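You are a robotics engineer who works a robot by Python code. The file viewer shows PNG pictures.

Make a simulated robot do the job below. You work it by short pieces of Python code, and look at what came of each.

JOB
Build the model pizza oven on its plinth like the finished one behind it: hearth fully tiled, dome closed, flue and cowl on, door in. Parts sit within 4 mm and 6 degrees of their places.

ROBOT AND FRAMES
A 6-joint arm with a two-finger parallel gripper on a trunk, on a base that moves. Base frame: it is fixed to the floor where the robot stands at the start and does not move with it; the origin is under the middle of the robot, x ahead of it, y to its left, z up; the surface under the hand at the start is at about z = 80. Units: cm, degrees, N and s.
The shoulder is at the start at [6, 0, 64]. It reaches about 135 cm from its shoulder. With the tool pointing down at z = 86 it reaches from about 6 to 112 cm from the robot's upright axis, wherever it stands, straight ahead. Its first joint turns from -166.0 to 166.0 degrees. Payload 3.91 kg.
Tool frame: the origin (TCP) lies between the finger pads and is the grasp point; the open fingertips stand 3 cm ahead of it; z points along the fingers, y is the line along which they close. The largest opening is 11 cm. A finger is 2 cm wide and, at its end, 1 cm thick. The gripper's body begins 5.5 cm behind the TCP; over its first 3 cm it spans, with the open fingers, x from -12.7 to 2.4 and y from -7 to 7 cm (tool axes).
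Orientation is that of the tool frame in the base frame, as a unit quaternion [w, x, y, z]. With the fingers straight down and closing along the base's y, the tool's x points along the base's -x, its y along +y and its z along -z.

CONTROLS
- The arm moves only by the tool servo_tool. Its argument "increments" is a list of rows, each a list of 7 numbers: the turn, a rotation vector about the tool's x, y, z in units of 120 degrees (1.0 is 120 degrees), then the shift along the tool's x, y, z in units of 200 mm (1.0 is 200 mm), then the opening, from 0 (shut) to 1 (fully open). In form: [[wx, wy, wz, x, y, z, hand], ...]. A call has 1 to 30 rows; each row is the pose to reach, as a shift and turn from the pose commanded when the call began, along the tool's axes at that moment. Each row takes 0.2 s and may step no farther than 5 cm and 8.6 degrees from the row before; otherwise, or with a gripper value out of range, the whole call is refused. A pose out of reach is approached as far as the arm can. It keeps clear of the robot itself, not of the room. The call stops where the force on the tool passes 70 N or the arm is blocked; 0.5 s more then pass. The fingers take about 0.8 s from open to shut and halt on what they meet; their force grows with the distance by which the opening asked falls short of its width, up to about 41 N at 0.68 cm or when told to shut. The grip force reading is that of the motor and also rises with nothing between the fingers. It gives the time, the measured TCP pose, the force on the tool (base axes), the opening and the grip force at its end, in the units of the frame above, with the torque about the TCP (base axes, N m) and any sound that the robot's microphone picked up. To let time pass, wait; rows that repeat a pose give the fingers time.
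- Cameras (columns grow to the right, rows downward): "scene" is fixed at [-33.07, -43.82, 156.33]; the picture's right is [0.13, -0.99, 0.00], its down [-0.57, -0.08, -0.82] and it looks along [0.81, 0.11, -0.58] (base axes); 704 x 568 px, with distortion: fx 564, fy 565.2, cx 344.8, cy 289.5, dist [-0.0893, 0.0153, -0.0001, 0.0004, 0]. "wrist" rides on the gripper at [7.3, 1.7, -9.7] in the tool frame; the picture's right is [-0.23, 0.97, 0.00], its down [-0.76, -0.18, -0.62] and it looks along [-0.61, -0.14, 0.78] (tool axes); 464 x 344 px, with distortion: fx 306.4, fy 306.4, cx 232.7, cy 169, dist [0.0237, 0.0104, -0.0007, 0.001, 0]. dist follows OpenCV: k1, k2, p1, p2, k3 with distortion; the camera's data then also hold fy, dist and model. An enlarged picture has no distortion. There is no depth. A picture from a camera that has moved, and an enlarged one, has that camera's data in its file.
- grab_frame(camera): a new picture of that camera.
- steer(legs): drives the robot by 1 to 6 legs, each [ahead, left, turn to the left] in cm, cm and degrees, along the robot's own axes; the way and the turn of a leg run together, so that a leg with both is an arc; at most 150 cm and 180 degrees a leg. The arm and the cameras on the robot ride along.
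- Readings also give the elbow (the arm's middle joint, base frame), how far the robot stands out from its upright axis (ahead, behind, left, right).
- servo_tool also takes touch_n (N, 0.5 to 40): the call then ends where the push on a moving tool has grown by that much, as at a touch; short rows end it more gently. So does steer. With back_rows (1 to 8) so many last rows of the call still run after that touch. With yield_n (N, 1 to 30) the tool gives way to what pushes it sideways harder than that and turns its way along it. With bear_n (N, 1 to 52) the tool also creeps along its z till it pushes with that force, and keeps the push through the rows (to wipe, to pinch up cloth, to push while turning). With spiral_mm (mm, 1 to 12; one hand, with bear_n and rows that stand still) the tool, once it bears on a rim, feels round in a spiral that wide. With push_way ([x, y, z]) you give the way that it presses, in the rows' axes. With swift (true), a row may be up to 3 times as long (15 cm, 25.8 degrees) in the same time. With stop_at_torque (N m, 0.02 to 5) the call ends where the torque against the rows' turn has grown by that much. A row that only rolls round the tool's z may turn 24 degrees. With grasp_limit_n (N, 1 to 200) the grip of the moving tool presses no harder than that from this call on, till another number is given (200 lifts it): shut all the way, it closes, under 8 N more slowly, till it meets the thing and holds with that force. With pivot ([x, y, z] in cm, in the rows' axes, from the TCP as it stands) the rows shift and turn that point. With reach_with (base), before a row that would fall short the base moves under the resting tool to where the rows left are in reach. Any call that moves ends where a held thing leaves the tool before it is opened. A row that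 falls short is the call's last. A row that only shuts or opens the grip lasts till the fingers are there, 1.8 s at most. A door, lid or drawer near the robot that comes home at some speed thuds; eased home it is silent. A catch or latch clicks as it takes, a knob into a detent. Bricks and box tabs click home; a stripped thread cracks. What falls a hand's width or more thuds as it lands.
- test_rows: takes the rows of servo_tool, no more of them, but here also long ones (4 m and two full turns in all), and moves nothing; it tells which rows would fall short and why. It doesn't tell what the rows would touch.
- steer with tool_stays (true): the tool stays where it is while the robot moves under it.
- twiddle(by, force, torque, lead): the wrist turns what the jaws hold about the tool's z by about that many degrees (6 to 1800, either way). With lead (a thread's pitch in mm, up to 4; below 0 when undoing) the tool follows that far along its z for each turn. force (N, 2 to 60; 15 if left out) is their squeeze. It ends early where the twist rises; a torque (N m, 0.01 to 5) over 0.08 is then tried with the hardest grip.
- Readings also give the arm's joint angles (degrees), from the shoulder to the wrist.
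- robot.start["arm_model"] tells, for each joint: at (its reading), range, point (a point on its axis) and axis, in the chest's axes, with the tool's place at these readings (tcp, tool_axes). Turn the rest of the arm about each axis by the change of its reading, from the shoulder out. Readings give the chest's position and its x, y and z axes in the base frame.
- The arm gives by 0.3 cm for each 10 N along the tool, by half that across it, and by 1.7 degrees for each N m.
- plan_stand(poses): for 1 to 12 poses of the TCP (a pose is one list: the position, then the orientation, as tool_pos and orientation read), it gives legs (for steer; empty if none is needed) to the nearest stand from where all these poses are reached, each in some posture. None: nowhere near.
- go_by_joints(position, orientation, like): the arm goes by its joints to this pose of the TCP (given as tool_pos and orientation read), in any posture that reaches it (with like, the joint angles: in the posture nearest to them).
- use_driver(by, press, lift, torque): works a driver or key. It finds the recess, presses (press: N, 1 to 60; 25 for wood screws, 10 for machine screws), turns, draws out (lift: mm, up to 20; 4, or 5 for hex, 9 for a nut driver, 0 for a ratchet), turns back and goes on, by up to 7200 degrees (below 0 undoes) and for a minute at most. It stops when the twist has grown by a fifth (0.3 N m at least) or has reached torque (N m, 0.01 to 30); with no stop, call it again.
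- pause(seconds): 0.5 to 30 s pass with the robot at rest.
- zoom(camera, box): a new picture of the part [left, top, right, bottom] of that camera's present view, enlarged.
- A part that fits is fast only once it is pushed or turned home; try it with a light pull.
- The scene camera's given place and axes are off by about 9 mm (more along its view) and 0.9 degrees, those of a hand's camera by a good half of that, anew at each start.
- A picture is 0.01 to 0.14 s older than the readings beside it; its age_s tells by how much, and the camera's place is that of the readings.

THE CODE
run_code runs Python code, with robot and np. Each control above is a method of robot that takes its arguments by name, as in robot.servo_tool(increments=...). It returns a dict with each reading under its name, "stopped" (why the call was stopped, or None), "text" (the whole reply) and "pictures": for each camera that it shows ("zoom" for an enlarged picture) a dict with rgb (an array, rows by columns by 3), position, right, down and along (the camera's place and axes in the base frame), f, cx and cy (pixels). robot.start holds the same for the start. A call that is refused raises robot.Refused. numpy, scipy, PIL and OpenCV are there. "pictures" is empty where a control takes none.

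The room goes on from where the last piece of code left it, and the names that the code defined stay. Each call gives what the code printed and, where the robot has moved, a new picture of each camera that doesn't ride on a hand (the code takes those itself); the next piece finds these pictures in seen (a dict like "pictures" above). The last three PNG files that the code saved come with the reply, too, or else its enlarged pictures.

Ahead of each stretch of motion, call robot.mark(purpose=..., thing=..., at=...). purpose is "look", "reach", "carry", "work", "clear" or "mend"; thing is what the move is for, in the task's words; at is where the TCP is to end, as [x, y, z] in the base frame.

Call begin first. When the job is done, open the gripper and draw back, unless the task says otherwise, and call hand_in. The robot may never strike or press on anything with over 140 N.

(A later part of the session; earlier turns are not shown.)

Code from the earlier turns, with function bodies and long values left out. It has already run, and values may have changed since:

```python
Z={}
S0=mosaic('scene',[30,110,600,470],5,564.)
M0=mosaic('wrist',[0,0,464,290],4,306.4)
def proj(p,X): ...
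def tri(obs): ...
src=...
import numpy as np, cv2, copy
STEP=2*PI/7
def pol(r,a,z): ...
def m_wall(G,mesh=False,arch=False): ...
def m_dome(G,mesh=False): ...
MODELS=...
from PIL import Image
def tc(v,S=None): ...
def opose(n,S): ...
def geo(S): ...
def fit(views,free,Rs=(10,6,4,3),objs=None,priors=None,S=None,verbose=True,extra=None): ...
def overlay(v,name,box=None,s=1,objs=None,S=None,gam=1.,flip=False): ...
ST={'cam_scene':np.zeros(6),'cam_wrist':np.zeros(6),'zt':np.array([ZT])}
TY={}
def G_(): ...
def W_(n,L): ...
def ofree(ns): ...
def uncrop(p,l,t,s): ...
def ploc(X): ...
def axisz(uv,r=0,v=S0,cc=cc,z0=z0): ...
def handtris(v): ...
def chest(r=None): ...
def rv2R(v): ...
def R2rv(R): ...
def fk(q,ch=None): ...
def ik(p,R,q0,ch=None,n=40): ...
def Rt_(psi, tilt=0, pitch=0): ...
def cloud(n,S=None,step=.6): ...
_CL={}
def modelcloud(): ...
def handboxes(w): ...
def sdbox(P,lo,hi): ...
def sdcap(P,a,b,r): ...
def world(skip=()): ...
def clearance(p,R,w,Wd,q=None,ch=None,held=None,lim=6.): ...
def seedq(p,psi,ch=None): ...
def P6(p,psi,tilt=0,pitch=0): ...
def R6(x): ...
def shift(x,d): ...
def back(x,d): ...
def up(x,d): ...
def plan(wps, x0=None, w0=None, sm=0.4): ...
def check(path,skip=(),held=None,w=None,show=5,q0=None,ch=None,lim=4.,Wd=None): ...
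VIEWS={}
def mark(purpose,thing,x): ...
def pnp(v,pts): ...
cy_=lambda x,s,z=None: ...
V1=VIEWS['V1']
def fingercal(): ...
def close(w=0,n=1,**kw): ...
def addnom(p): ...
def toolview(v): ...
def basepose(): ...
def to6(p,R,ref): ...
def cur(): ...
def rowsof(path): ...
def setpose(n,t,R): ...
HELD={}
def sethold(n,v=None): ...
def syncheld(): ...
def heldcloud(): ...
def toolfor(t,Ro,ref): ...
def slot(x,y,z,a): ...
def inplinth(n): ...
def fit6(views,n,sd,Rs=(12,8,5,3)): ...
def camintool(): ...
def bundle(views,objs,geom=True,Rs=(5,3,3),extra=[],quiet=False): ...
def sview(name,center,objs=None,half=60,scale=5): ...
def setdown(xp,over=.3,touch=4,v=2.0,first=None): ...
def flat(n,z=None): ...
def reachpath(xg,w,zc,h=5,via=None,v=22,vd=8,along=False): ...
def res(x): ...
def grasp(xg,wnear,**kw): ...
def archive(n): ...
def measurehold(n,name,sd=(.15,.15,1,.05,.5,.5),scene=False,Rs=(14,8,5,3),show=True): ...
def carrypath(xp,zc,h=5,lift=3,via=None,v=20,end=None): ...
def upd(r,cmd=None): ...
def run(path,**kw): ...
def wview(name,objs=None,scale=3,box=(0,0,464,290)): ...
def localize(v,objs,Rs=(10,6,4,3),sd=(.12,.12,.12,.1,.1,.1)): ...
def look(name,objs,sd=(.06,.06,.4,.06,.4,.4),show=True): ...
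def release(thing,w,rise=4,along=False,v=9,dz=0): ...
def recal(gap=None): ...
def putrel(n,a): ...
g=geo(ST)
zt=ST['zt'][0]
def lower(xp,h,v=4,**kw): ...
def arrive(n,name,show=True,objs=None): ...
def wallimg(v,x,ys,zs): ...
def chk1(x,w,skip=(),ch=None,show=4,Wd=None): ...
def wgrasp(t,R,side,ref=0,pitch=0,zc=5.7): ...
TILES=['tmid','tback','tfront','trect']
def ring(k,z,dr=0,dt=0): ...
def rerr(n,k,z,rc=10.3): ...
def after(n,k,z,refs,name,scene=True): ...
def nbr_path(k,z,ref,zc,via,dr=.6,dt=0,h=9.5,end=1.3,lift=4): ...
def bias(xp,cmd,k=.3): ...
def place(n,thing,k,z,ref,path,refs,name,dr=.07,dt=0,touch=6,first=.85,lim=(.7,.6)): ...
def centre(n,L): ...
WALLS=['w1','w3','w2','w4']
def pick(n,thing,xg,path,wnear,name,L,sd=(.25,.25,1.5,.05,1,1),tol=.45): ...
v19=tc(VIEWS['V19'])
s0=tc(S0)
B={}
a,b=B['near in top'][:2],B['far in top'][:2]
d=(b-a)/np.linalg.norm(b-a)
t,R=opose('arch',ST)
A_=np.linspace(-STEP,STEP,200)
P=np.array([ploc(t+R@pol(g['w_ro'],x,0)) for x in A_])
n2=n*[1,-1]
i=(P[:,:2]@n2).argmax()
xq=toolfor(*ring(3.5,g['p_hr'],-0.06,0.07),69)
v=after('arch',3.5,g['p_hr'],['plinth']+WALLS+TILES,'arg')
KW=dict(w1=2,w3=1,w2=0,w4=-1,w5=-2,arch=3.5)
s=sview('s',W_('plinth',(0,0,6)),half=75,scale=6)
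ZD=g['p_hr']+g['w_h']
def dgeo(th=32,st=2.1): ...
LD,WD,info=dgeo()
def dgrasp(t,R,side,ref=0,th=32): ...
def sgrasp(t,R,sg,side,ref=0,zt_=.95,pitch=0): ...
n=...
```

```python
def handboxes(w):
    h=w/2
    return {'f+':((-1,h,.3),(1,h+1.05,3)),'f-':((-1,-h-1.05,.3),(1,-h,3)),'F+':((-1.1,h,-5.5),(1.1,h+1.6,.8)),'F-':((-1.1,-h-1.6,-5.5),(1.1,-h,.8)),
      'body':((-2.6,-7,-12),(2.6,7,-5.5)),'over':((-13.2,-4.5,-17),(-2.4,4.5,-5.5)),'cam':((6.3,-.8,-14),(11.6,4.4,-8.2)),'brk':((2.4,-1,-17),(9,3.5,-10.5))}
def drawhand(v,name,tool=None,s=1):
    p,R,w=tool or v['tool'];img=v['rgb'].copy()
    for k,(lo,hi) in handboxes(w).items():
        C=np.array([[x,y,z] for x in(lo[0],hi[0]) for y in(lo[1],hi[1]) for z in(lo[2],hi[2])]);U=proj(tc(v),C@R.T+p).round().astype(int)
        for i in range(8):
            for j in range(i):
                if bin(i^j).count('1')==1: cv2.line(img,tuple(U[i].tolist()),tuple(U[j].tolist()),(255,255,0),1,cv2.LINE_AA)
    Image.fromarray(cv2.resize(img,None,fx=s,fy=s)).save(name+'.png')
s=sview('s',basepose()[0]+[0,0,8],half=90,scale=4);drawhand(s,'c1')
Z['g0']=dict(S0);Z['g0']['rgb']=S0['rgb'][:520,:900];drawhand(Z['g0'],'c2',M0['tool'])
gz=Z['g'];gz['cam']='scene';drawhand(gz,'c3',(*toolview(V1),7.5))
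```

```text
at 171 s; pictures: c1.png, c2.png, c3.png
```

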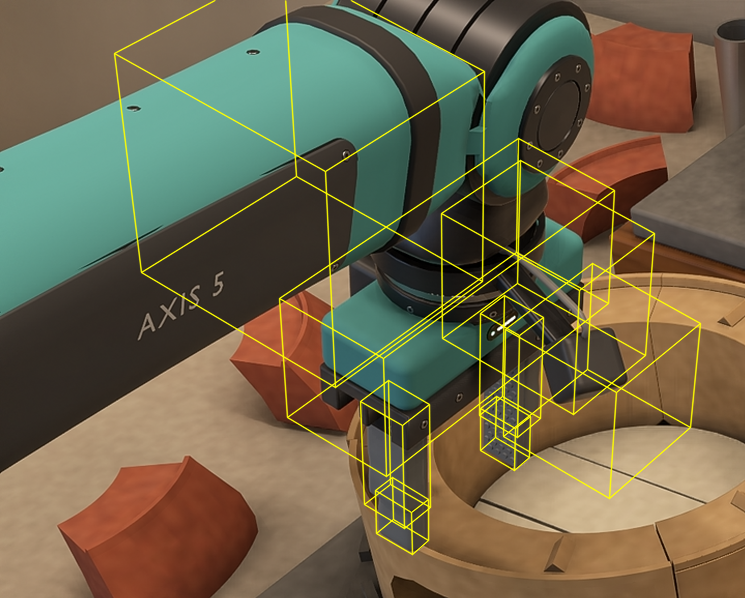

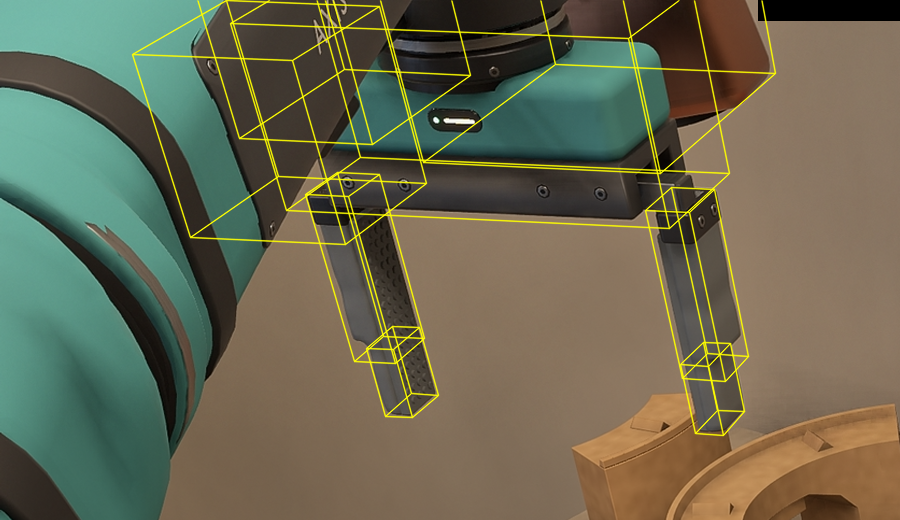

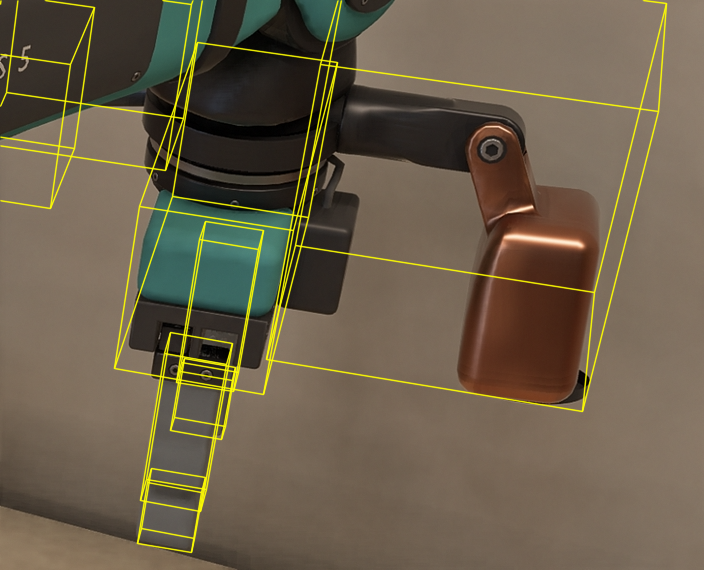

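```python
xg,LS=sgrasp(*opose('d6',ST),-1,1,23,zt_=.95);print(xg,LS)
xa=up(xg,6.5)
path=plan([(P6([48,1,zt+17],62,0,-12),9,18),(P6([68,9,zt+16],38,0,-4),11,22),(xa,11,18),(up(xg,1.5),11,10),(xg,11,7)]);check(path,show=10)
y,_=sgrasp(*ring(1.5,ZD),-1,1,30);chk1(y,10.4,['d6'],show=6)
x7,_=sgrasp(*opose('d7',ST),1,-1,13,zt_=1.15,pitch=-25);print(x7);chk1(x7,11,['d6'],show=8)
y,_=sgrasp(*ring(3.5,ZD),1,-1,5,zt_=1.15,pitch=-25);chk1(y,10.4,['d6','d7'],show=6)
```

```text
[84.77  7.2  83.99 23.42  0.    0.  ] [8.85 0.74 0.95]
rows 18 ikerr 0.01 jmargin [153.  60.  24. 151.  37.  91.] | f+/table 0.95@17, f-/table 0.95@17, f+/d6 0.98@17, f-/d6 1.0@14, F-/d6 1.0@15, F+/d6 1.57@17, f+/arch 1.98@0, F-/model 2.09@15, f-/model 2.54@13, f+/w1 2.79@4
rows 1 ikerr 0.0 jmargin [162.  75.  34. 164.  39. 144.] | f+/w1 0.44@0, f-/w3 0.95@0, f-/w2 2.4@0, F+/w1 2.64@0, F-/w3 2.78@0, F-/w2 3.56@0
[ 98.66   9.64  83.91  12.92   0.   -25.  ]
rows 1 ikerr 0.0 jmargin [159.  91.  66. 160.  67. 162.] | body/flue -0.01@0, f+/table 0.73@0, f-/table 0.73@0, f-/d7 1.01@0, F-/d7 1.01@0, f+/d7 1.05@0, F-/flue 1.06@0, F+/door 1.41@0
rows 1 ikerr 0.0 jmargin [158.  52.  16. 159.  59. 159.] | f+/arch 0.5@0, f-/arch 0.73@0, F-/arch 2.25@0, f-/w5 2.3@0, F+/arch 2.5@0, F-/w5 3.45@0
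at 171 s; pictures: none, as the robot has not moved
```

```python
Wd=world(['d6','d7'])
for sg,side,ref,pits in[(1,-1,13,(-10,-14,-18)),(-1,1,141,(0,10,18,25)),(1,1,-167,(10,18)),(-1,-1,-38,(-15,-25))]:
    for pit in pits:
        x7,_=sgrasp(*opose('d7',ST),sg,side,ref,zt_=1.1,pitch=pit);print(sg,side,pit,x7,end=' ');chk1(x7,10.8,Wd=Wd,show=7)
```

```text
1 -1 -10 [ 99.39   9.81  84.09  12.92   0.   -10.  ] rows 1 ikerr 0.0 jmargin [158.  85.  67. 163.  47. 164.] | over/roomwall -0.14@0, f+/table 0.93@0, f-/table 0.93@0, body/flue 1.55@0, F+/door 2.1@0, f+/door 2.36@0, F-/flue 2.9@0
1 -1 -14 [ 99.19   9.76  84.05  12.92   0.   -14.  ] rows 1 ikerr 0.0 jmargin [158.  87.  71. 162.  53. 164.] | over/roomwall 0.64@0, f+/table 0.86@0, f-/table 0.86@0, body/flue 1.03@0, F+/door 1.93@0, f+/door 2.21@0, F-/flue 2.37@0
1 -1 -18 [ 98.99   9.72  83.99  12.92   0.   -18.  ] rows 1 ikerr 0.0 jmargin [158.  88.  71. 161.  58. 163.] | body/flue 0.56@0, f+/table 0.79@0, f-/table 0.79@0, over/roomwall 0.89@0, F+/door 1.75@0, F-/flue 1.89@0, f+/door 2.05@0
-1 1 0 [ 99.57   8.51  84.14 141.49   0.     0.  ] rows 1 ikerr 0.0 jmargin [159.  81.  60. 164.  34.  36.] | cam/roomwall 0.17@0, F+/flue 0.85@0, body/flue 0.91@0, f+/table 1.1@0, f-/table 1.1@0, f+/flue 1.4@0, brk/roomwall 2.53@0
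-1 1 10 [ 99.17   8.83  84.09 141.49   0.    10.  ] rows 1 ikerr 0.0 jmargin [157.  84.  66. 156.  44.  40.] | f+/table 0.93@0, f-/table 0.93@0, F+/flue 0.99@0, body/flue 1.21@0, f+/flue 1.42@0, cam/roomwall 2.3@0, over/door 2.68@0
-1 1 18 [ 98.85   9.08  83.99 141.49   0.    18.  ] rows 1 ikerr 0.0 jmargin [156.  87.  71. 149.  51.  44.] | f+/table 0.79@0, f-/table 0.79@0, over/door 0.84@0, F+/flue 1.16@0, f+/flue 1.44@0, body/flue 1.72@0, F+/table 2.85@0
-1 1 25 [ 98.58   9.3   83.86 141.49   0.    25.  ] rows 1 ikerr 0.0 jmargin [154.  88.  70. 142.  57.  49.] | over/door -0.63@0, f+/table 0.68@0, f-/table 0.68@0, F+/flue 1.32@0, f+/flue 1.44@0, body/flue 2.36@0, F+/table 2.63@0
1 1 10 [  99.39    9.81   84.09 -167.08    0.     10.  ] rows 1 ikerr 0.0 jmargin [158.  85.  67. 163.  47.  -0.] | f+/table 0.93@0, f-/table 0.93@0, cam/roomwall 1.38@0, body/flue 1.55@0, F-/door 2.1@0, f-/door 2.36@0, over/flue 2.41@0
1 1 18 [  98.99    9.72   83.99 -167.08    0.     18.  ] rows 1 ikerr 0.0 jmargin [158.  88.  71. 161.  58.   1.] | body/flue 0.56@0, f+/table 0.79@0, f-/table 0.79@0, F-/door 1.75@0, F+/flue 1.89@0, f-/door 2.05@0, over/flue 2.41@0
-1 -1 -15 [ 98.97   8.99  84.04 -38.51   0.   -15.  ] rows 1 ikerr 0.0 jmargin [156.  86.  69. 152.  48. 122.] | over/roomwall 0.4@0, f+/table 0.84@0, f-/table 0.84@0, F-/flue 1.09@0, f-/flue 1.43@0, body/flue 1.49@0, F+/table 2.94@0
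-1 -1 -25 [ 98.58   9.3   83.86 -38.51   0.   -25.  ] rows 1 ikerr 0.0 jmargin [154.  88.  70. 142.  57. 115.] | f+/table 0.68@0, f-/table 0.68@0, F-/flue 1.32@0, f-/flue 1.44@0, cam/door 2.07@0, over/roomwall 2.15@0, body/flue 2.36@0
at 171 s; pictures: none, as the robot has not moved
```

```python
ok=pick('d6','dome piece',xg,path,9.9,'d6',LS,sd=(.3,.3,2,.08,1.5,1.5))
```

```text
t 174.9 at [84.43  7.51 83.79 23.74  0.11  0.33] err [-0.34  0.31 -0.2   0.32  0.11  0.33] F [0.2, -0.2, 0.4] Tq [0.03, -0.04, -0.01] w 10.82 g 0.1
n 72 med|r| 0.25 inl 0.97
view shift [ 0.   -0.03 -0.02  0.24  0.05 -0.  ] sd [0.09 0.09 0.08 0.02 0.02 0.02]
off [-0.09  0.35 -0.2   0.3   0.12  0.31]
t 176.5 at [84.74  7.03 83.95 23.32 -0.3   0.03] err [-0.03 -0.17 -0.04 -0.1  -0.3   0.03] F [1.7, -0.8, 0.5] Tq [0.08, 0.07, 0.01] w 8.9 g 40.8 mean force: [0.4, -0.5, 0.63]
n 67 med|r| 0.27 inl 0.96
d6 moved [-0.08 -0.04  0.27  0.01 -0.14  0.11] sd [0.03 0.01 0.22 0.04 0.27 0.23]
held [ 7.63 -4.53  3.88] [-26.08  -0.42   0.21]
at 177 s; pictures: scene, c2.png, c1.png
```

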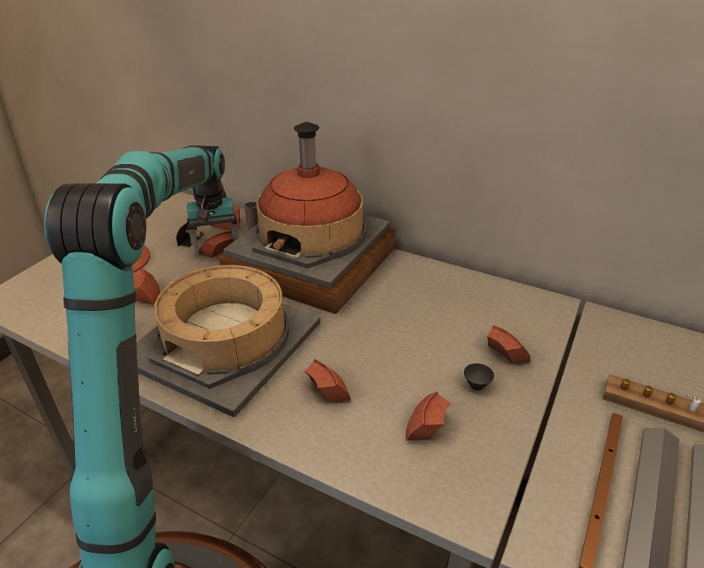

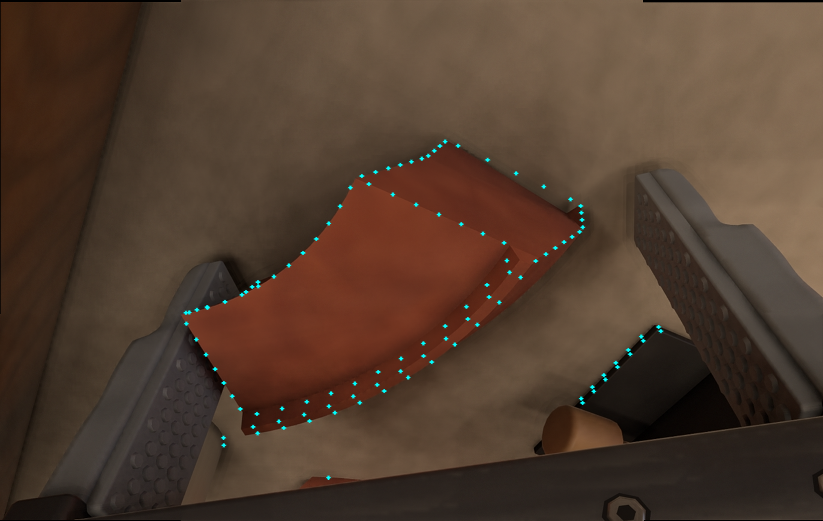

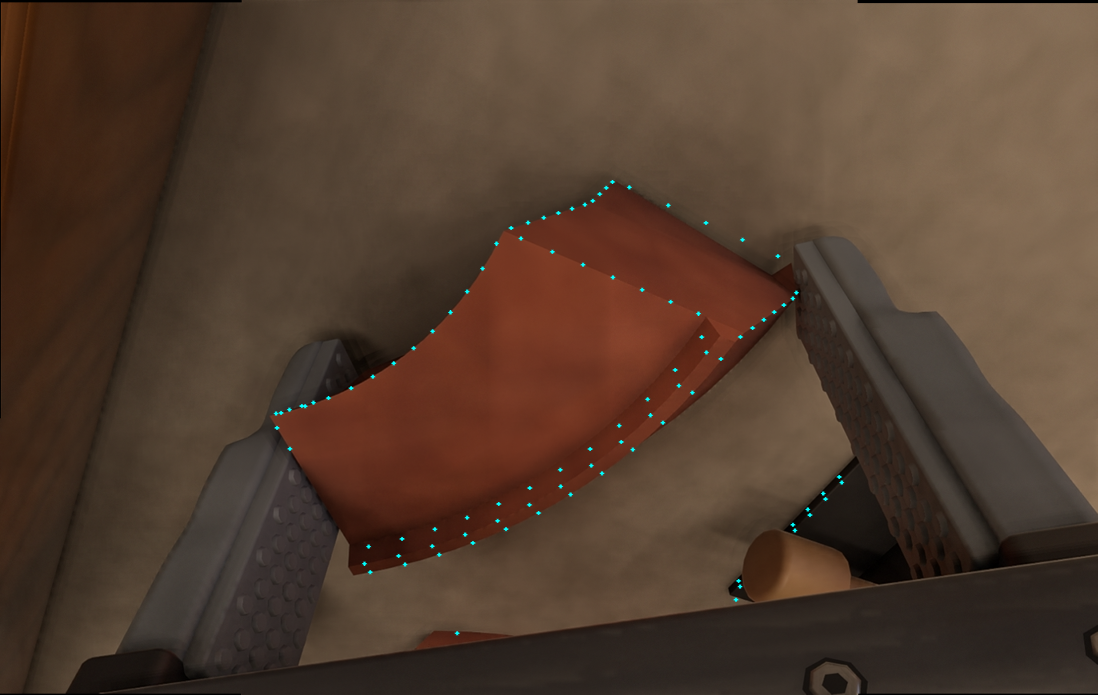

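```python
xp=toolfor(*ring(1.5,ZD),30);mark('carry','dome piece',xp)
r=run(plan([(up(cur(),2),0,6)],sm=.2));syncheld()
v=measurehold('d6','d6l',(.15,.15,1.5,.15,2,2),Rs=(16,10,6,3))
x0=cur();xp=toolfor(*ring(1.5,ZD),30)
path=plan([(up(x0,5),0,12),(P6([80,8.5,zt+16],24),0,16),(P6([64,5,zt+18],29),0,18),(up(xp,3.2),0,14),(up(xp,1.3),0,6)]);check(path,skip=['d6'],held=heldcloud(),w=8.9,show=8)
```

```text
t 177.7 at [84.73  7.01 85.82 23.35 -0.32 -0.02] err [-0.   -0.03 -0.12  0.03 -0.02 -0.05] F [0.5, -0.5, -2.7] Tq [0.02, 0.02, 0.0] w 8.87 g 39.6
n 67 med|r| 0.24 inl 0.94
d6 moved [ 0.01 -0.02 -0.01  0.   -0.46  0.21] sd [0.03 0.01 0.24 0.04 0.31 0.24]
held [ 7.63 -4.55  3.88] [-26.07  -0.88   0.43]
rows 16 ikerr 0.01 jmargin [158.  75.  35. 163.  34. 143.] | held/w1 0.77@15, held/w3 0.78@15, f+/w1 1.79@15, f-/w3 1.82@15, F-/model 2.65@0, f-/model 3.1@0, f-/table 3.34@0, held/model 3.37@0
at 178 s; pictures: scene, c1.png
```

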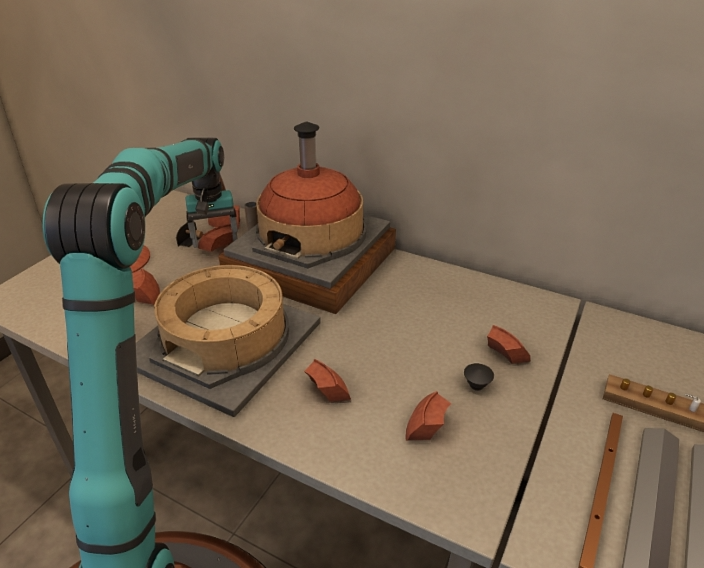

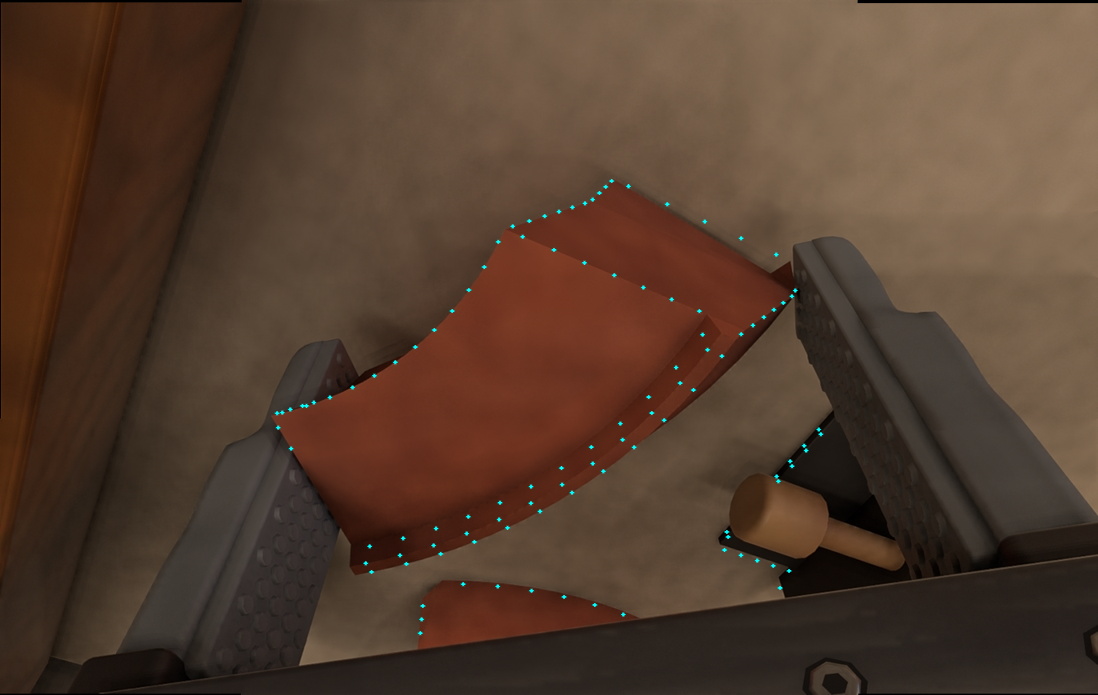

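```python
REF=['plinth']+WALLS+TILES
def look(name,objs,sd=(.08,.08,.6,.08,.7,.7),show=True):
    n=HELD.get('n');syncheld();v=wview(name);localize(v,objs);syncheld()
    fit6([v],n,sd,(10,6,4,3));sethold(n);print('held',HELD['t'],to6(np.zeros(3),HELD['R'],0)[3:])
    if show: overlay(v,'c1',[0,0,1400,900],.8)
    return v
print(place('d6','dome piece',1.5,ZD,30,path,REF,'d6',dr=.1,touch=4.5,first=.75))
```

```text
t 181.3 at [55.51  1.94 95.57 30.32 -0.79  0.01] err [-0.08  0.06  0.06 -0.03  0.19  0.01] F [-0.9, -0.2, -2.2] Tq [0.02, 0.01, 0.0] w 8.87 g 39.8
n 198 med|r| 0.58 inl 0.87
view shift [-0.04 -0.04  0.02  0.06  0.06  0.09] sd [0.08 0.09 0.07 0.04 0.03 0.02]
n 68 med|r| 0.28 inl 0.93
d6 moved [-0.   -0.    0.02  0.    0.02  0.01] sd [0.03 0.01 0.19 0.04 0.23 0.21]
held [ 7.63 -4.55  3.87] [-26.1   -0.87   0.43]
hover [ 0.08  0.06  1.45  0.01 -0.21  0.11]
STOPPED stopped in row 6: the force on the tool changed by as much as was asked; the commanded pos
t 183.2 at [55.55  1.82 94.17 30.34 -0.91 -0.03] err [-0.09 -0.18  0.26  0.02 -0.01 -0.02] F [0.4, -0.7, -2.4] Tq [0.03, 0.03, 0.02] w 8.87 g 39.8
in plinth [-0.01 -0.08 10.18 77.16 -0.07  0.01]
n 171 med|r| 0.78 inl 0.75
view shift [ 0.13 -0.05 -0.03  0.05  0.1   0.09] sd [0.08 0.1  0.07 0.04 0.03 0.02]
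n 70 med|r| 0.29 inl 0.91
d6 moved [-0.   -0.    0.01  0.    0.02  0.  ] sd [0.03 0.01 0.18 0.04 0.23 0.21]
held [ 7.63 -4.55  3.87] [-26.11  -0.85   0.44]
down [ 0.07  0.01  0.07  0.   -0.02 -0.12]
True
at 183 s; pictures: scene, c1.png, c2.png
```

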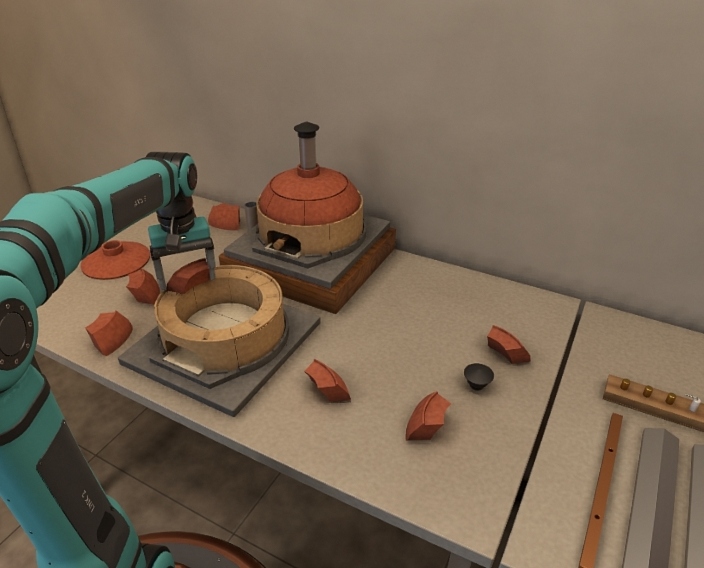

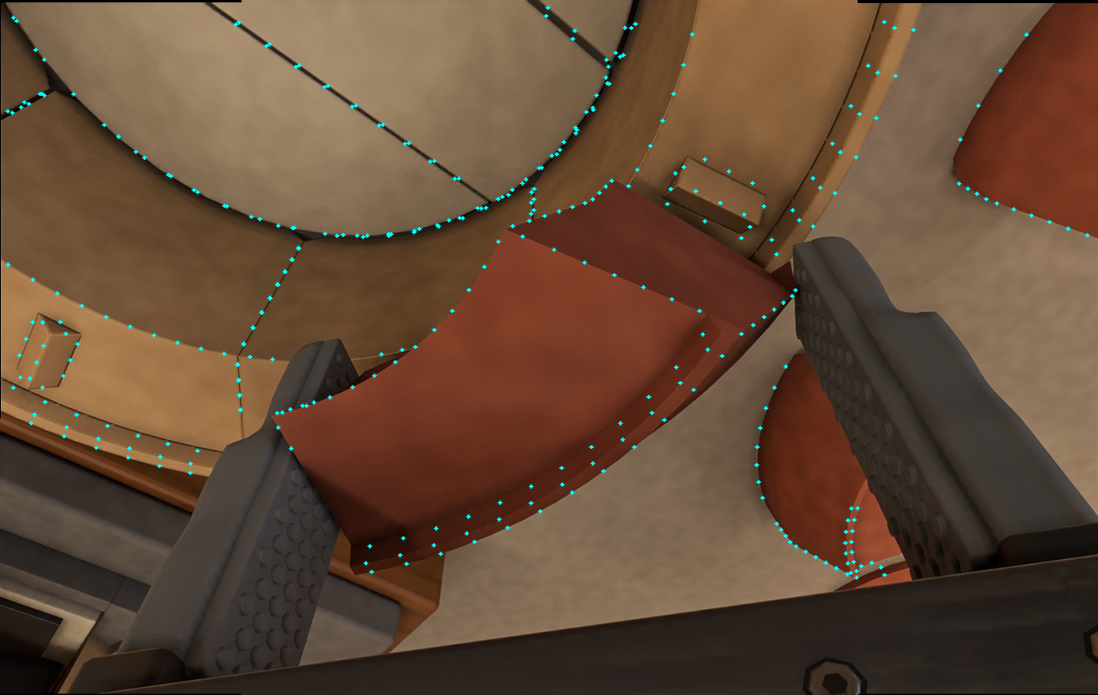

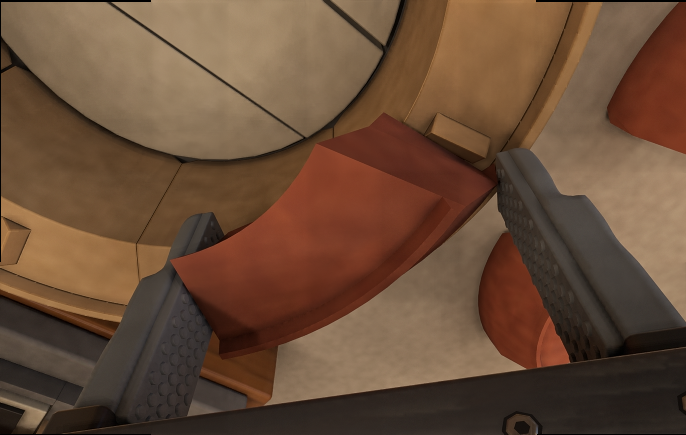

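```python
r=release('dome piece',10.6,5.5)
a=src.index('def m_wall');b=src.index('def m_arch')
w_=src[a:b].replace("m.line(pol(ri,a,ch),pol(ro,a,ch),5,.4)","m.line(pol(ri,a,ch),pol(ro,a,ch),5,.3 if (a<0)!=arch else 0)").replace("(rl,hl),(rl,h),(ri,h)]","(rl,hl),(g['w_rb'],h),(ri,h)]").replace("m.arc(rl,h,-A,A,n,.5)","m.arc(g['w_rb'],h,-A,A,n,.5)");exec(w_);MODELS['wall']=m_wall
a=src.index('def dprof');b=src.index('def m_band')
d_=src[a:b].replace("(g['d_li'],g['d_h'])","(g['d_lb'],g['d_h'])").replace("(bi,bo,5,.4)","(bi,bo,5,.4 if a<0 else 0)");exec(d_);MODELS['dome']=m_dome
ST['g_w_rb']=np.array([11.97]);ST['g_d_lb']=np.array([8.87]);_CL.clear()
v=after('d6',1.5,ZD,REF,'d6e');flat('d6',ZD)
# refine shapes on close views, each with its own copy of the part
VV=[];fr=[]
for name,n in[('w1a','w10'),('w3a','w30'),('w2a','w20'),('w4a','w40'),('d6a','d60'),('ara','arch0'),('w2a','d1'),('w2a','d2'),('w1a','d1'),('V1','d3')]:
    q=dict(VIEWS[name]);k='tmp'+name+n;TY[k]=TY[n];ST['o_'+k]=np.r_[ST['o_'+n][:4],0,0];q['objs']=[k]+([] if TY[n]!='dome' or name=='d6a' else [m for m in q['objs'] if m[0]=='w']);VV.append(q);fr.append(k)
pr={'o_'+k:(ST['o_'+k].copy(),np.array([.15,.15,.5,.05,.2,.2])) for k in fr}
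gk=[k for k in ST if k.startswith(('g_w_','g_d_'))];g0=G_()
for k in gk: pr[k]=(ST[k].copy(),np.array([.2 if k[-2:] in('rb','lb','ch') else (.004 if 'gap' in k else .03)]))
fit(VV,[('o_'+k,None) for k in fr]+[(k,None) for k in gk],Rs=(8,5,3,3),objs=fr,priors=pr)
print({k:(g0[k],v) for k,v in G_().items() if k[0] in 'wd'});g=geo(ST)
```

```text
t 186.1 at [55.56  1.97 99.71 30.29 -1.07  0.09] err [-0.05  0.03 -0.07 -0.03 -0.08  0.22] F [-0.2, 0.3, -0.6] Tq [-0.05, 0.02, -0.01] w 10.63 g 0.0
n 233 med|r| 0.56 inl 0.86
view shift [ 0.05  0.   -0.02 -0.01  0.05  0.07] sd [0.09 0.09 0.08 0.04 0.04 0.02]
n 193 med|r| 0.28 inl 0.95
d6 moved [ 0.06 -0.04 -0.07  0.02  0.02 -0.01] sd [0.02 0.02 0.17 0.04 0.23 0.24]
placed [ 0.07 -0.07  0.02 -0.07  0.02 -0.01]
n 823 med|r| 0.21 inl 0.95
{'w_ri': (8.634, 8.635), 'w_ro': (12.492, 12.49), 'w_rl': (12.137, 12.135), 'w_h': (7.0, 7.001), 'w_hl': (7.509, 7.503), 'w_gap': (0.004, 0.004), 'w_ch': (0.631, 0.632), 'w_r1': (9.394, 9.391), 'w_r2': (11.385, 11.389), 'w_rw': (0.513, 0.494), 'w_rh': (0.538, 0.525), 'd_bi': (7.913, 7.91), 'd_bo': (11.758, 11.761), 'd_mo': (11.232, 11.232), 'd_zm': (2.176, 2.179), 'd_to': (9.249, 9.246), 'd_hl': (4.916, 4.912), 'd_li': (8.998, 8.998), 'd_h': (4.517, 4.518), 'd_ti': (5.695, 5.694), 'd_mi': (7.13, 7.133), 'd_gap': (0.0, 0.001), 'd_ch': (0.607, 0.619), 'w_rb': (11.97, 11.935), 'd_lb': (8.87, 8.847)}
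at 186 s; pictures: scene, c1.png
```

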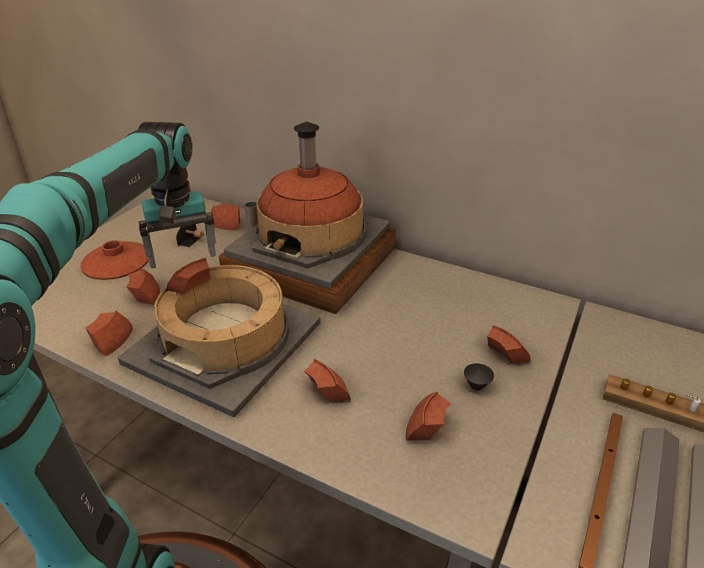

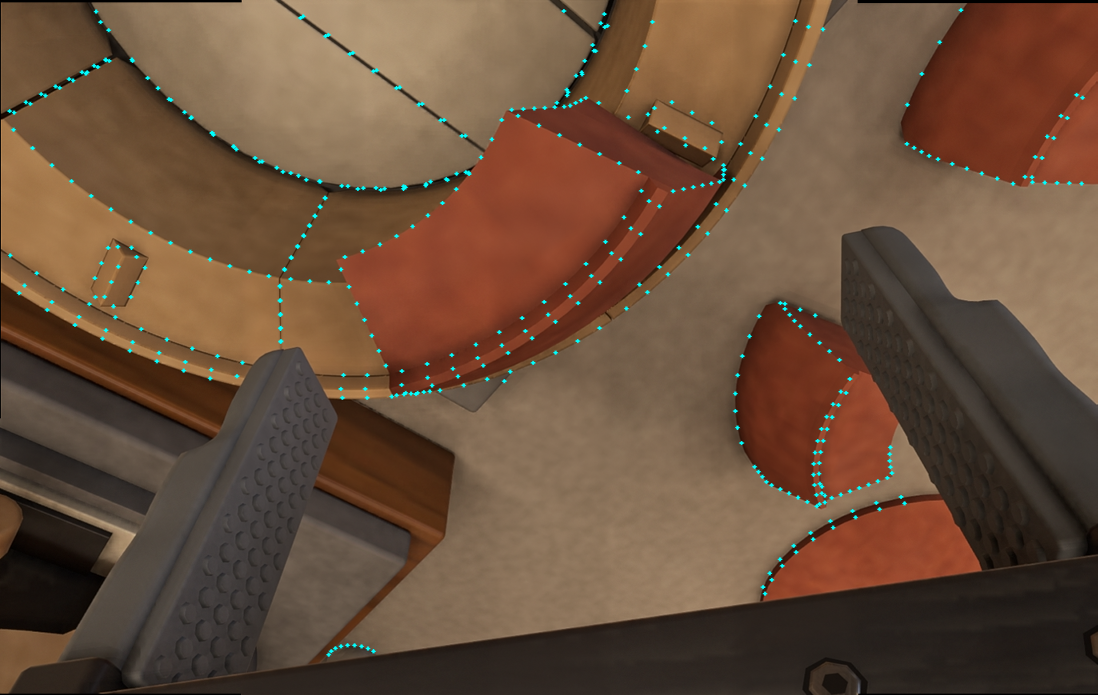

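```python
xg,LS=sgrasp(*opose('d7',ST),-1,-1,-38,zt_=1.2,pitch=-25);print(xg,LS)
xa=shift(back(xg,6.5),[0,.5,1])
path=plan([(P6([63,6,zt+20],18,0,-4),10.8,20),(P6([86,13,zt+16],-28,0,-22),10.8,21),(xa,10.8,13)]);q=check(path,show=6)
p2=plan([(back(xg,2.5),10.8,10),(xg,10.8,6)],x0=xa,w0=10.8);check(p2,q0=q,show=10)
```

```text
[ 98.59   9.3   83.96 -38.51   0.   -25.  ] [8.84 0.72 1.2 ]
rows 15 ikerr 0.0 jmargin [151.  75.  40. 143.  33. 115.] | f-/d6 1.71@0, f-/flue 3.52@14, f+/d7 3.74@14, f+/d6 3.75@0, F-/d6 3.83@0
rows 7 ikerr 0.01 jmargin [153.  88.  70. 142.  51. 115.] | f+/table 0.78@6, f-/table 0.78@6, f+/d7 0.92@4, F+/d7 0.92@4, f-/d7 0.95@6, F-/flue 1.34@6, f-/flue 1.44@6, F-/d7 1.88@6, over/roomwall 2.13@6, cam/door 2.16@6
at 186 s; pictures: none, as the robot has not moved
```

```python
mark('reach','dome piece',xg);r=run(path)
v=wview('d7h');localize(v,['d7'],Rs=(16,10,6,3),sd=(.1,.1,.1,.15,.15,.1));f0=ST['o_flue'].copy();fit([v],ofree(['flue']),Rs=(12,6,3),objs=['flue'],priors={'o_flue':(f0,np.full(4,.3))});print(ST['o_flue']-f0);overlay(v,'c1',[0,0,1400,900],.8)
```

```text
t 189.6 at [ 96.4   11.44  90.88 -38.51  -0.06 -25.02] err [-0.04 -0.08  0.03  0.   -0.06 -0.02] F [-0.3, 0.5, 0.2] Tq [0.03, 0.0, 0.0] w 10.63 g 0.1
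n 65 med|r| 0.16 inl 0.98
view shift [-0.01 -0.02  0.02  0.14  0.01  0.05] sd [0.09 0.09 0.09 0.04 0.03 0.04]
n 14 med|r| 0.28 inl 0.93
[ 0.04 -0.02  0.    0.  ]
at 190 s; pictures: scene, c1.png
```

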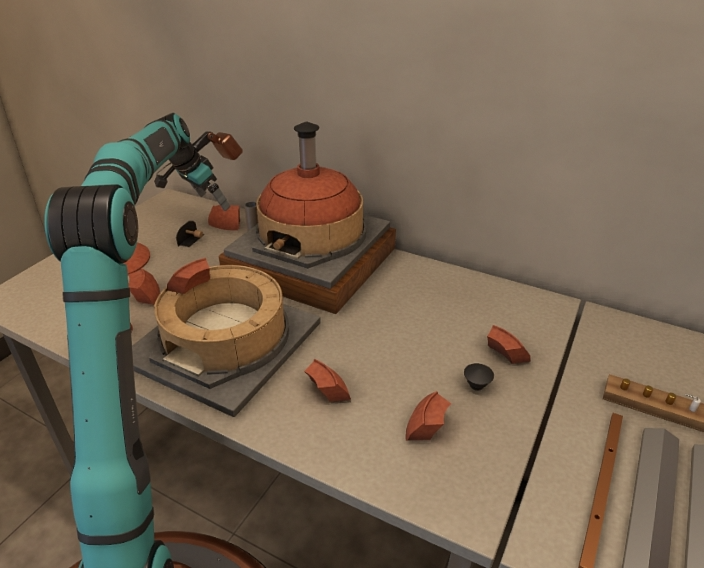

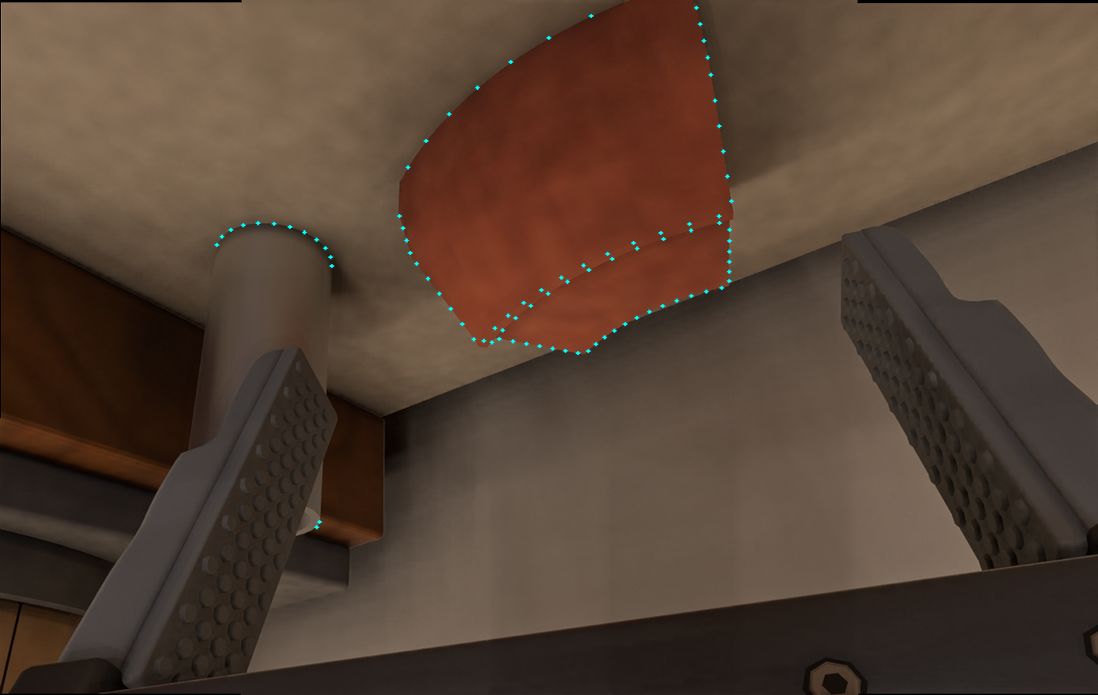

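```python
path=plan([(back(xg,2.5),10.85,9),(xg,10.85,5)])
ok=pick('d7','dome piece',xg,path,9.8,'d7',LS,sd=(.3,.3,2,.08,1.5,1.5))
x0=cur();xp=toolfor(*ring(3.5,ZD),-46)
path=plan([(shift(up(x0,5),[-.6,.8,0]),0,9),(P6([91,12,zt+15],-39,0,-25),0,16),(P6([70,10,zt+21],-42,0,-25),0,20),(P6([50,2,zt+21.3],-45,0,-25),0,20),(up(xp,4.5),0,15),(up(xp,1.3),0,6)]);check(path,skip=['d7'],held=heldcloud(),w=8.9,show=8)
```

```text
t 191.5 at [ 98.58   9.41  83.93 -38.46  -0.05 -25.01] err [-0.    0.11 -0.02  0.05 -0.05 -0.01] F [-0.2, -0.9, 0.2] Tq [0.01, 0.0, 0.02] w 10.63 g 0.1
n 71 med|r| 0.15 inl 1.0
view shift [-0.01 -0.03  0.02  0.09  0.    0.06] sd [0.08 0.09 0.09 0.03 0.02 0.02]
off [ 0.09  0.11  0.04  0.07 -0.07 -0.04]
t 192.9 at [ 98.57   9.28  83.96 -38.52   0.22 -24.93] err [-0.02 -0.02  0.   -0.01  0.22  0.07] F [0.0, 0.2, -0.6] Tq [-0.08, 0.01, -0.04] w 8.79 g 40.9 mean force: [-0.14, 0.27, 0.05]
n 66 med|r| 0.09 inl 1.0
d7 moved [-0.03  0.02  0.11 -0.01 -0.39 -0.18] sd [0.03 0.07 0.29 0.03 0.19 0.2 ]
held [-6.41  4.49  7.29] [156.53 -11.13 -22.83]
rows 25 ikerr 0.01 jmargin [149.  55.  19. 141.  44. 108.] | held/arch 0.78@24, f+/table 1.19@0, f-/table 1.23@0, f-/arch 1.59@24, f+/arch 1.67@24, held/d6 1.9@18, over/roomwall 2.13@0, F-/flue 2.19@0
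at 193 s; pictures: scene, c2.png, c1.png
```

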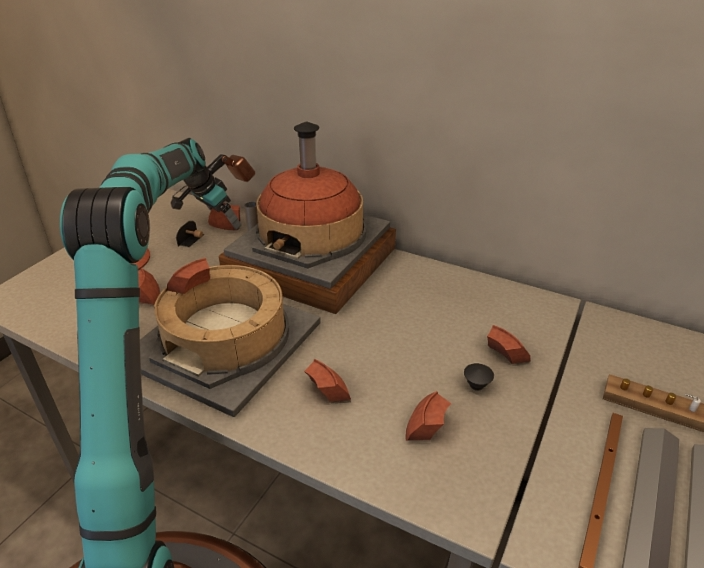

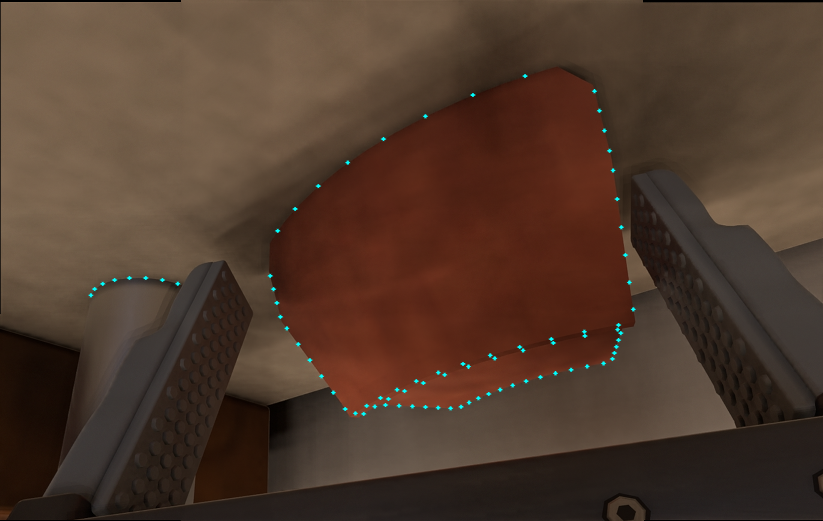

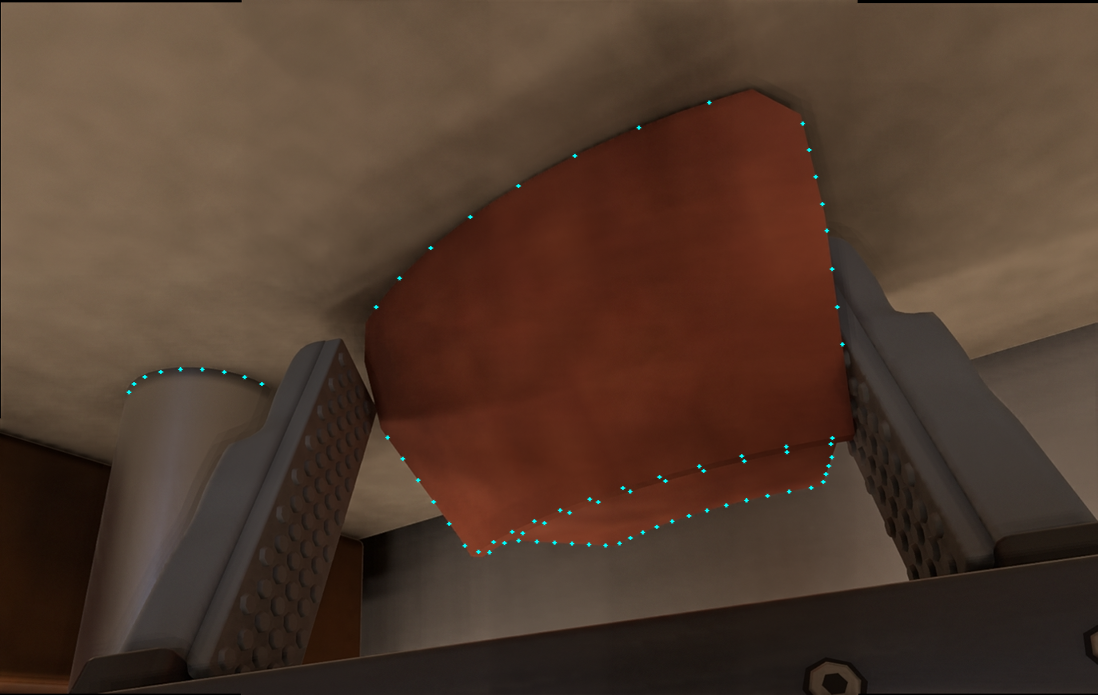

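```python
mark('carry','dome piece',xp)
r=run(plan([(shift(up(cur(),2),[-.2,.3,0]),0,6)],sm=.2));syncheld()
v=measurehold('d7','d7l',(.15,.15,1.5,.15,2,2),Rs=(16,10,6,3))
x0=cur();xp=toolfor(*ring(3.5,ZD),-46)
path=plan([(shift(up(x0,3.5),[-.6,.8,0]),0,10),(P6([91,12,zt+15],-39,0,-25),0,16),(P6([70,10,zt+21.5],-42,0,-25),0,20),(P6([50,2,zt+21.8],-45,0,-25),0,20),(up(xp,4.5),0,15),(up(xp,1.3),0,6)]);check(path,skip=['d7'],held=heldcloud(),w=8.8,show=8)
```

```text
t 194.2 at [ 98.3    9.56  85.84 -38.47   0.2  -24.81] err [-0.07 -0.02 -0.12  0.05 -0.02  0.12] F [-0.7, 0.3, -2.1] Tq [-0.01, 0.05, 0.0] w 8.78 g 40.4
n 64 med|r| 0.1 inl 1.0
d7 moved [ 0.    0.02  0.11 -0.01 -0.11 -0.02] sd [0.03 0.06 0.27 0.03 0.19 0.21]
held [-6.4   4.5   7.29] [156.47 -11.27 -22.84]
rows 24 ikerr 0.01 jmargin [149.  55.  19. 142.  44. 109.] | held/arch 0.78@23, f-/arch 1.6@23, f+/arch 1.68@23, held/d6 2.22@17, F-/flue 2.51@0, over/roomwall 2.54@0, f-/flue 2.61@0, f+/d6 2.88@17
at 194 s; pictures: scene, c1.png
```

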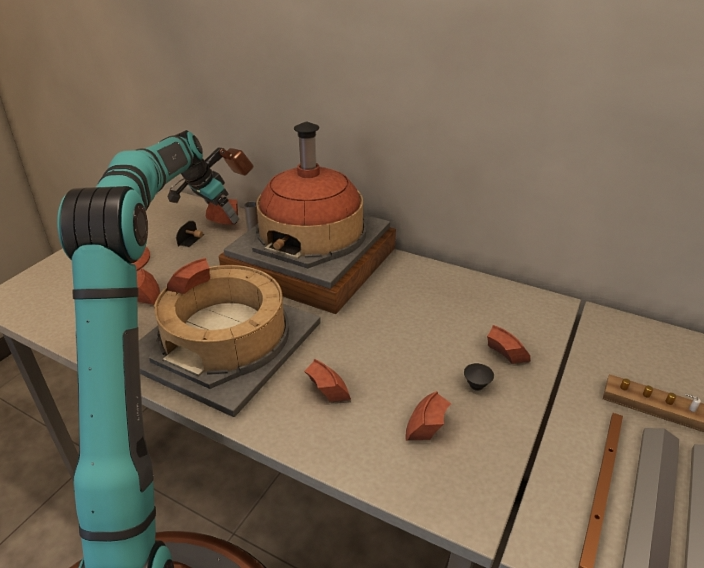

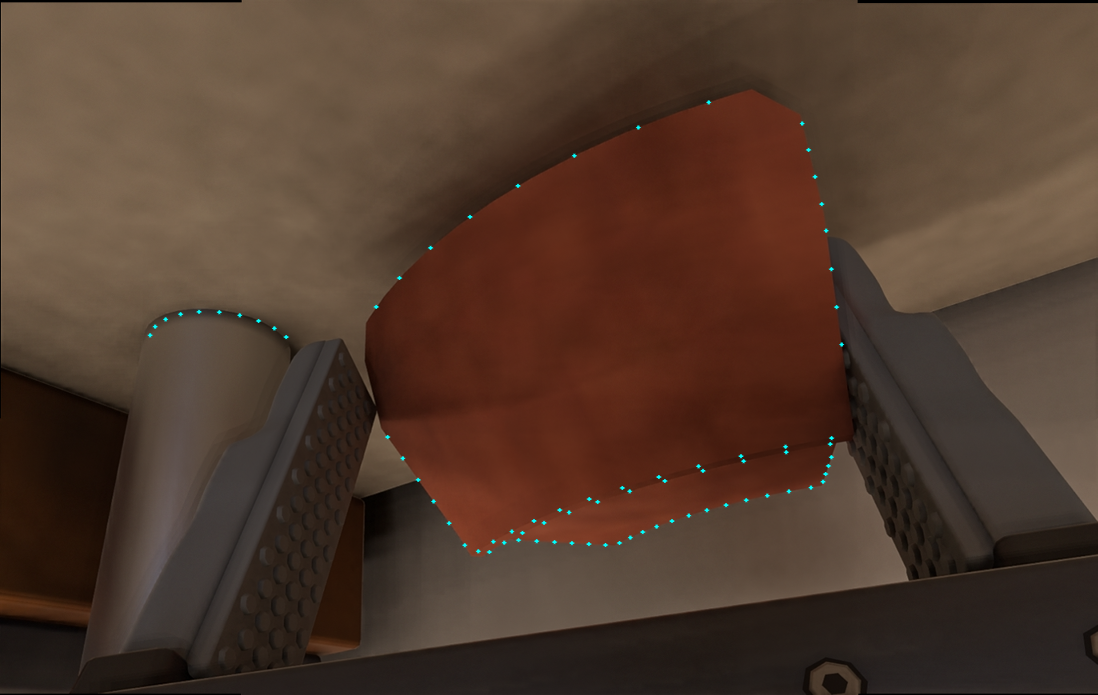

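```python
print(place('d7','dome piece',3.5,ZD,-46,path,REF+['d6'],'d7',dr=.06,touch=4.5,first=.75))
```

```text
t 199.3 at [ 41.75  -2.49  95.28 -46.64   0.64 -25.6 ] err [-0.16 -0.06 -0.18  0.04  0.06 -0.28] F [1.3, 0.3, -2.6] Tq [0.01, 0.02, -0.03] w 8.78 g 40.1
n 147 med|r| 0.39 inl 0.93
view shift [-0.1  -0.11  0.01 -0.02 -0.06 -0.01] sd [0.06 0.04 0.06 0.02 0.02 0.02]
n 67 med|r| 0.12 inl 0.99
d7 moved [ 0.01  0.    0.04  0.   -0.02  0.03] sd [0.02 0.05 0.21 0.03 0.16 0.18]
held [-6.4   4.51  7.29] [156.44 -11.31 -22.8 ]
hover [0.08 0.19 1.14 0.08 0.2  0.4 ]
STOPPED stopped in row 5: the force on the tool changed by as much as was asked; the commanded pos
t 201.1 at [ 41.88  -2.35  94.03 -46.66   0.46 -25.23] err [ 0.08  0.09  0.17  0.04 -0.17  0.21] F [0.3, -0.6, -1.6] Tq [0.03, 0.02, 0.0] w 8.78 g 40.4
in plinth [  -0.05    0.09   10.09 -179.95   -0.18   -0.  ]
n 205 med|r| 0.28 inl 0.92
view shift [ 0.01 -0.07  0.    0.01 -0.06  0.16] sd [0.05 0.04 0.06 0.02 0.02 0.02]
n 60 med|r| 0.09 inl 1.0
d7 moved [ 0.    0.01  0.03 -0.   -0.03 -0.01] sd [0.03 0.06 0.22 0.03 0.16 0.18]
held [-6.39  4.52  7.29] [156.42 -11.35 -22.81]
down [ 0.02 -0.03  0.04  0.09 -0.24  0.05]
True
at 201 s; pictures: scene, c1.png, c2.png
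```

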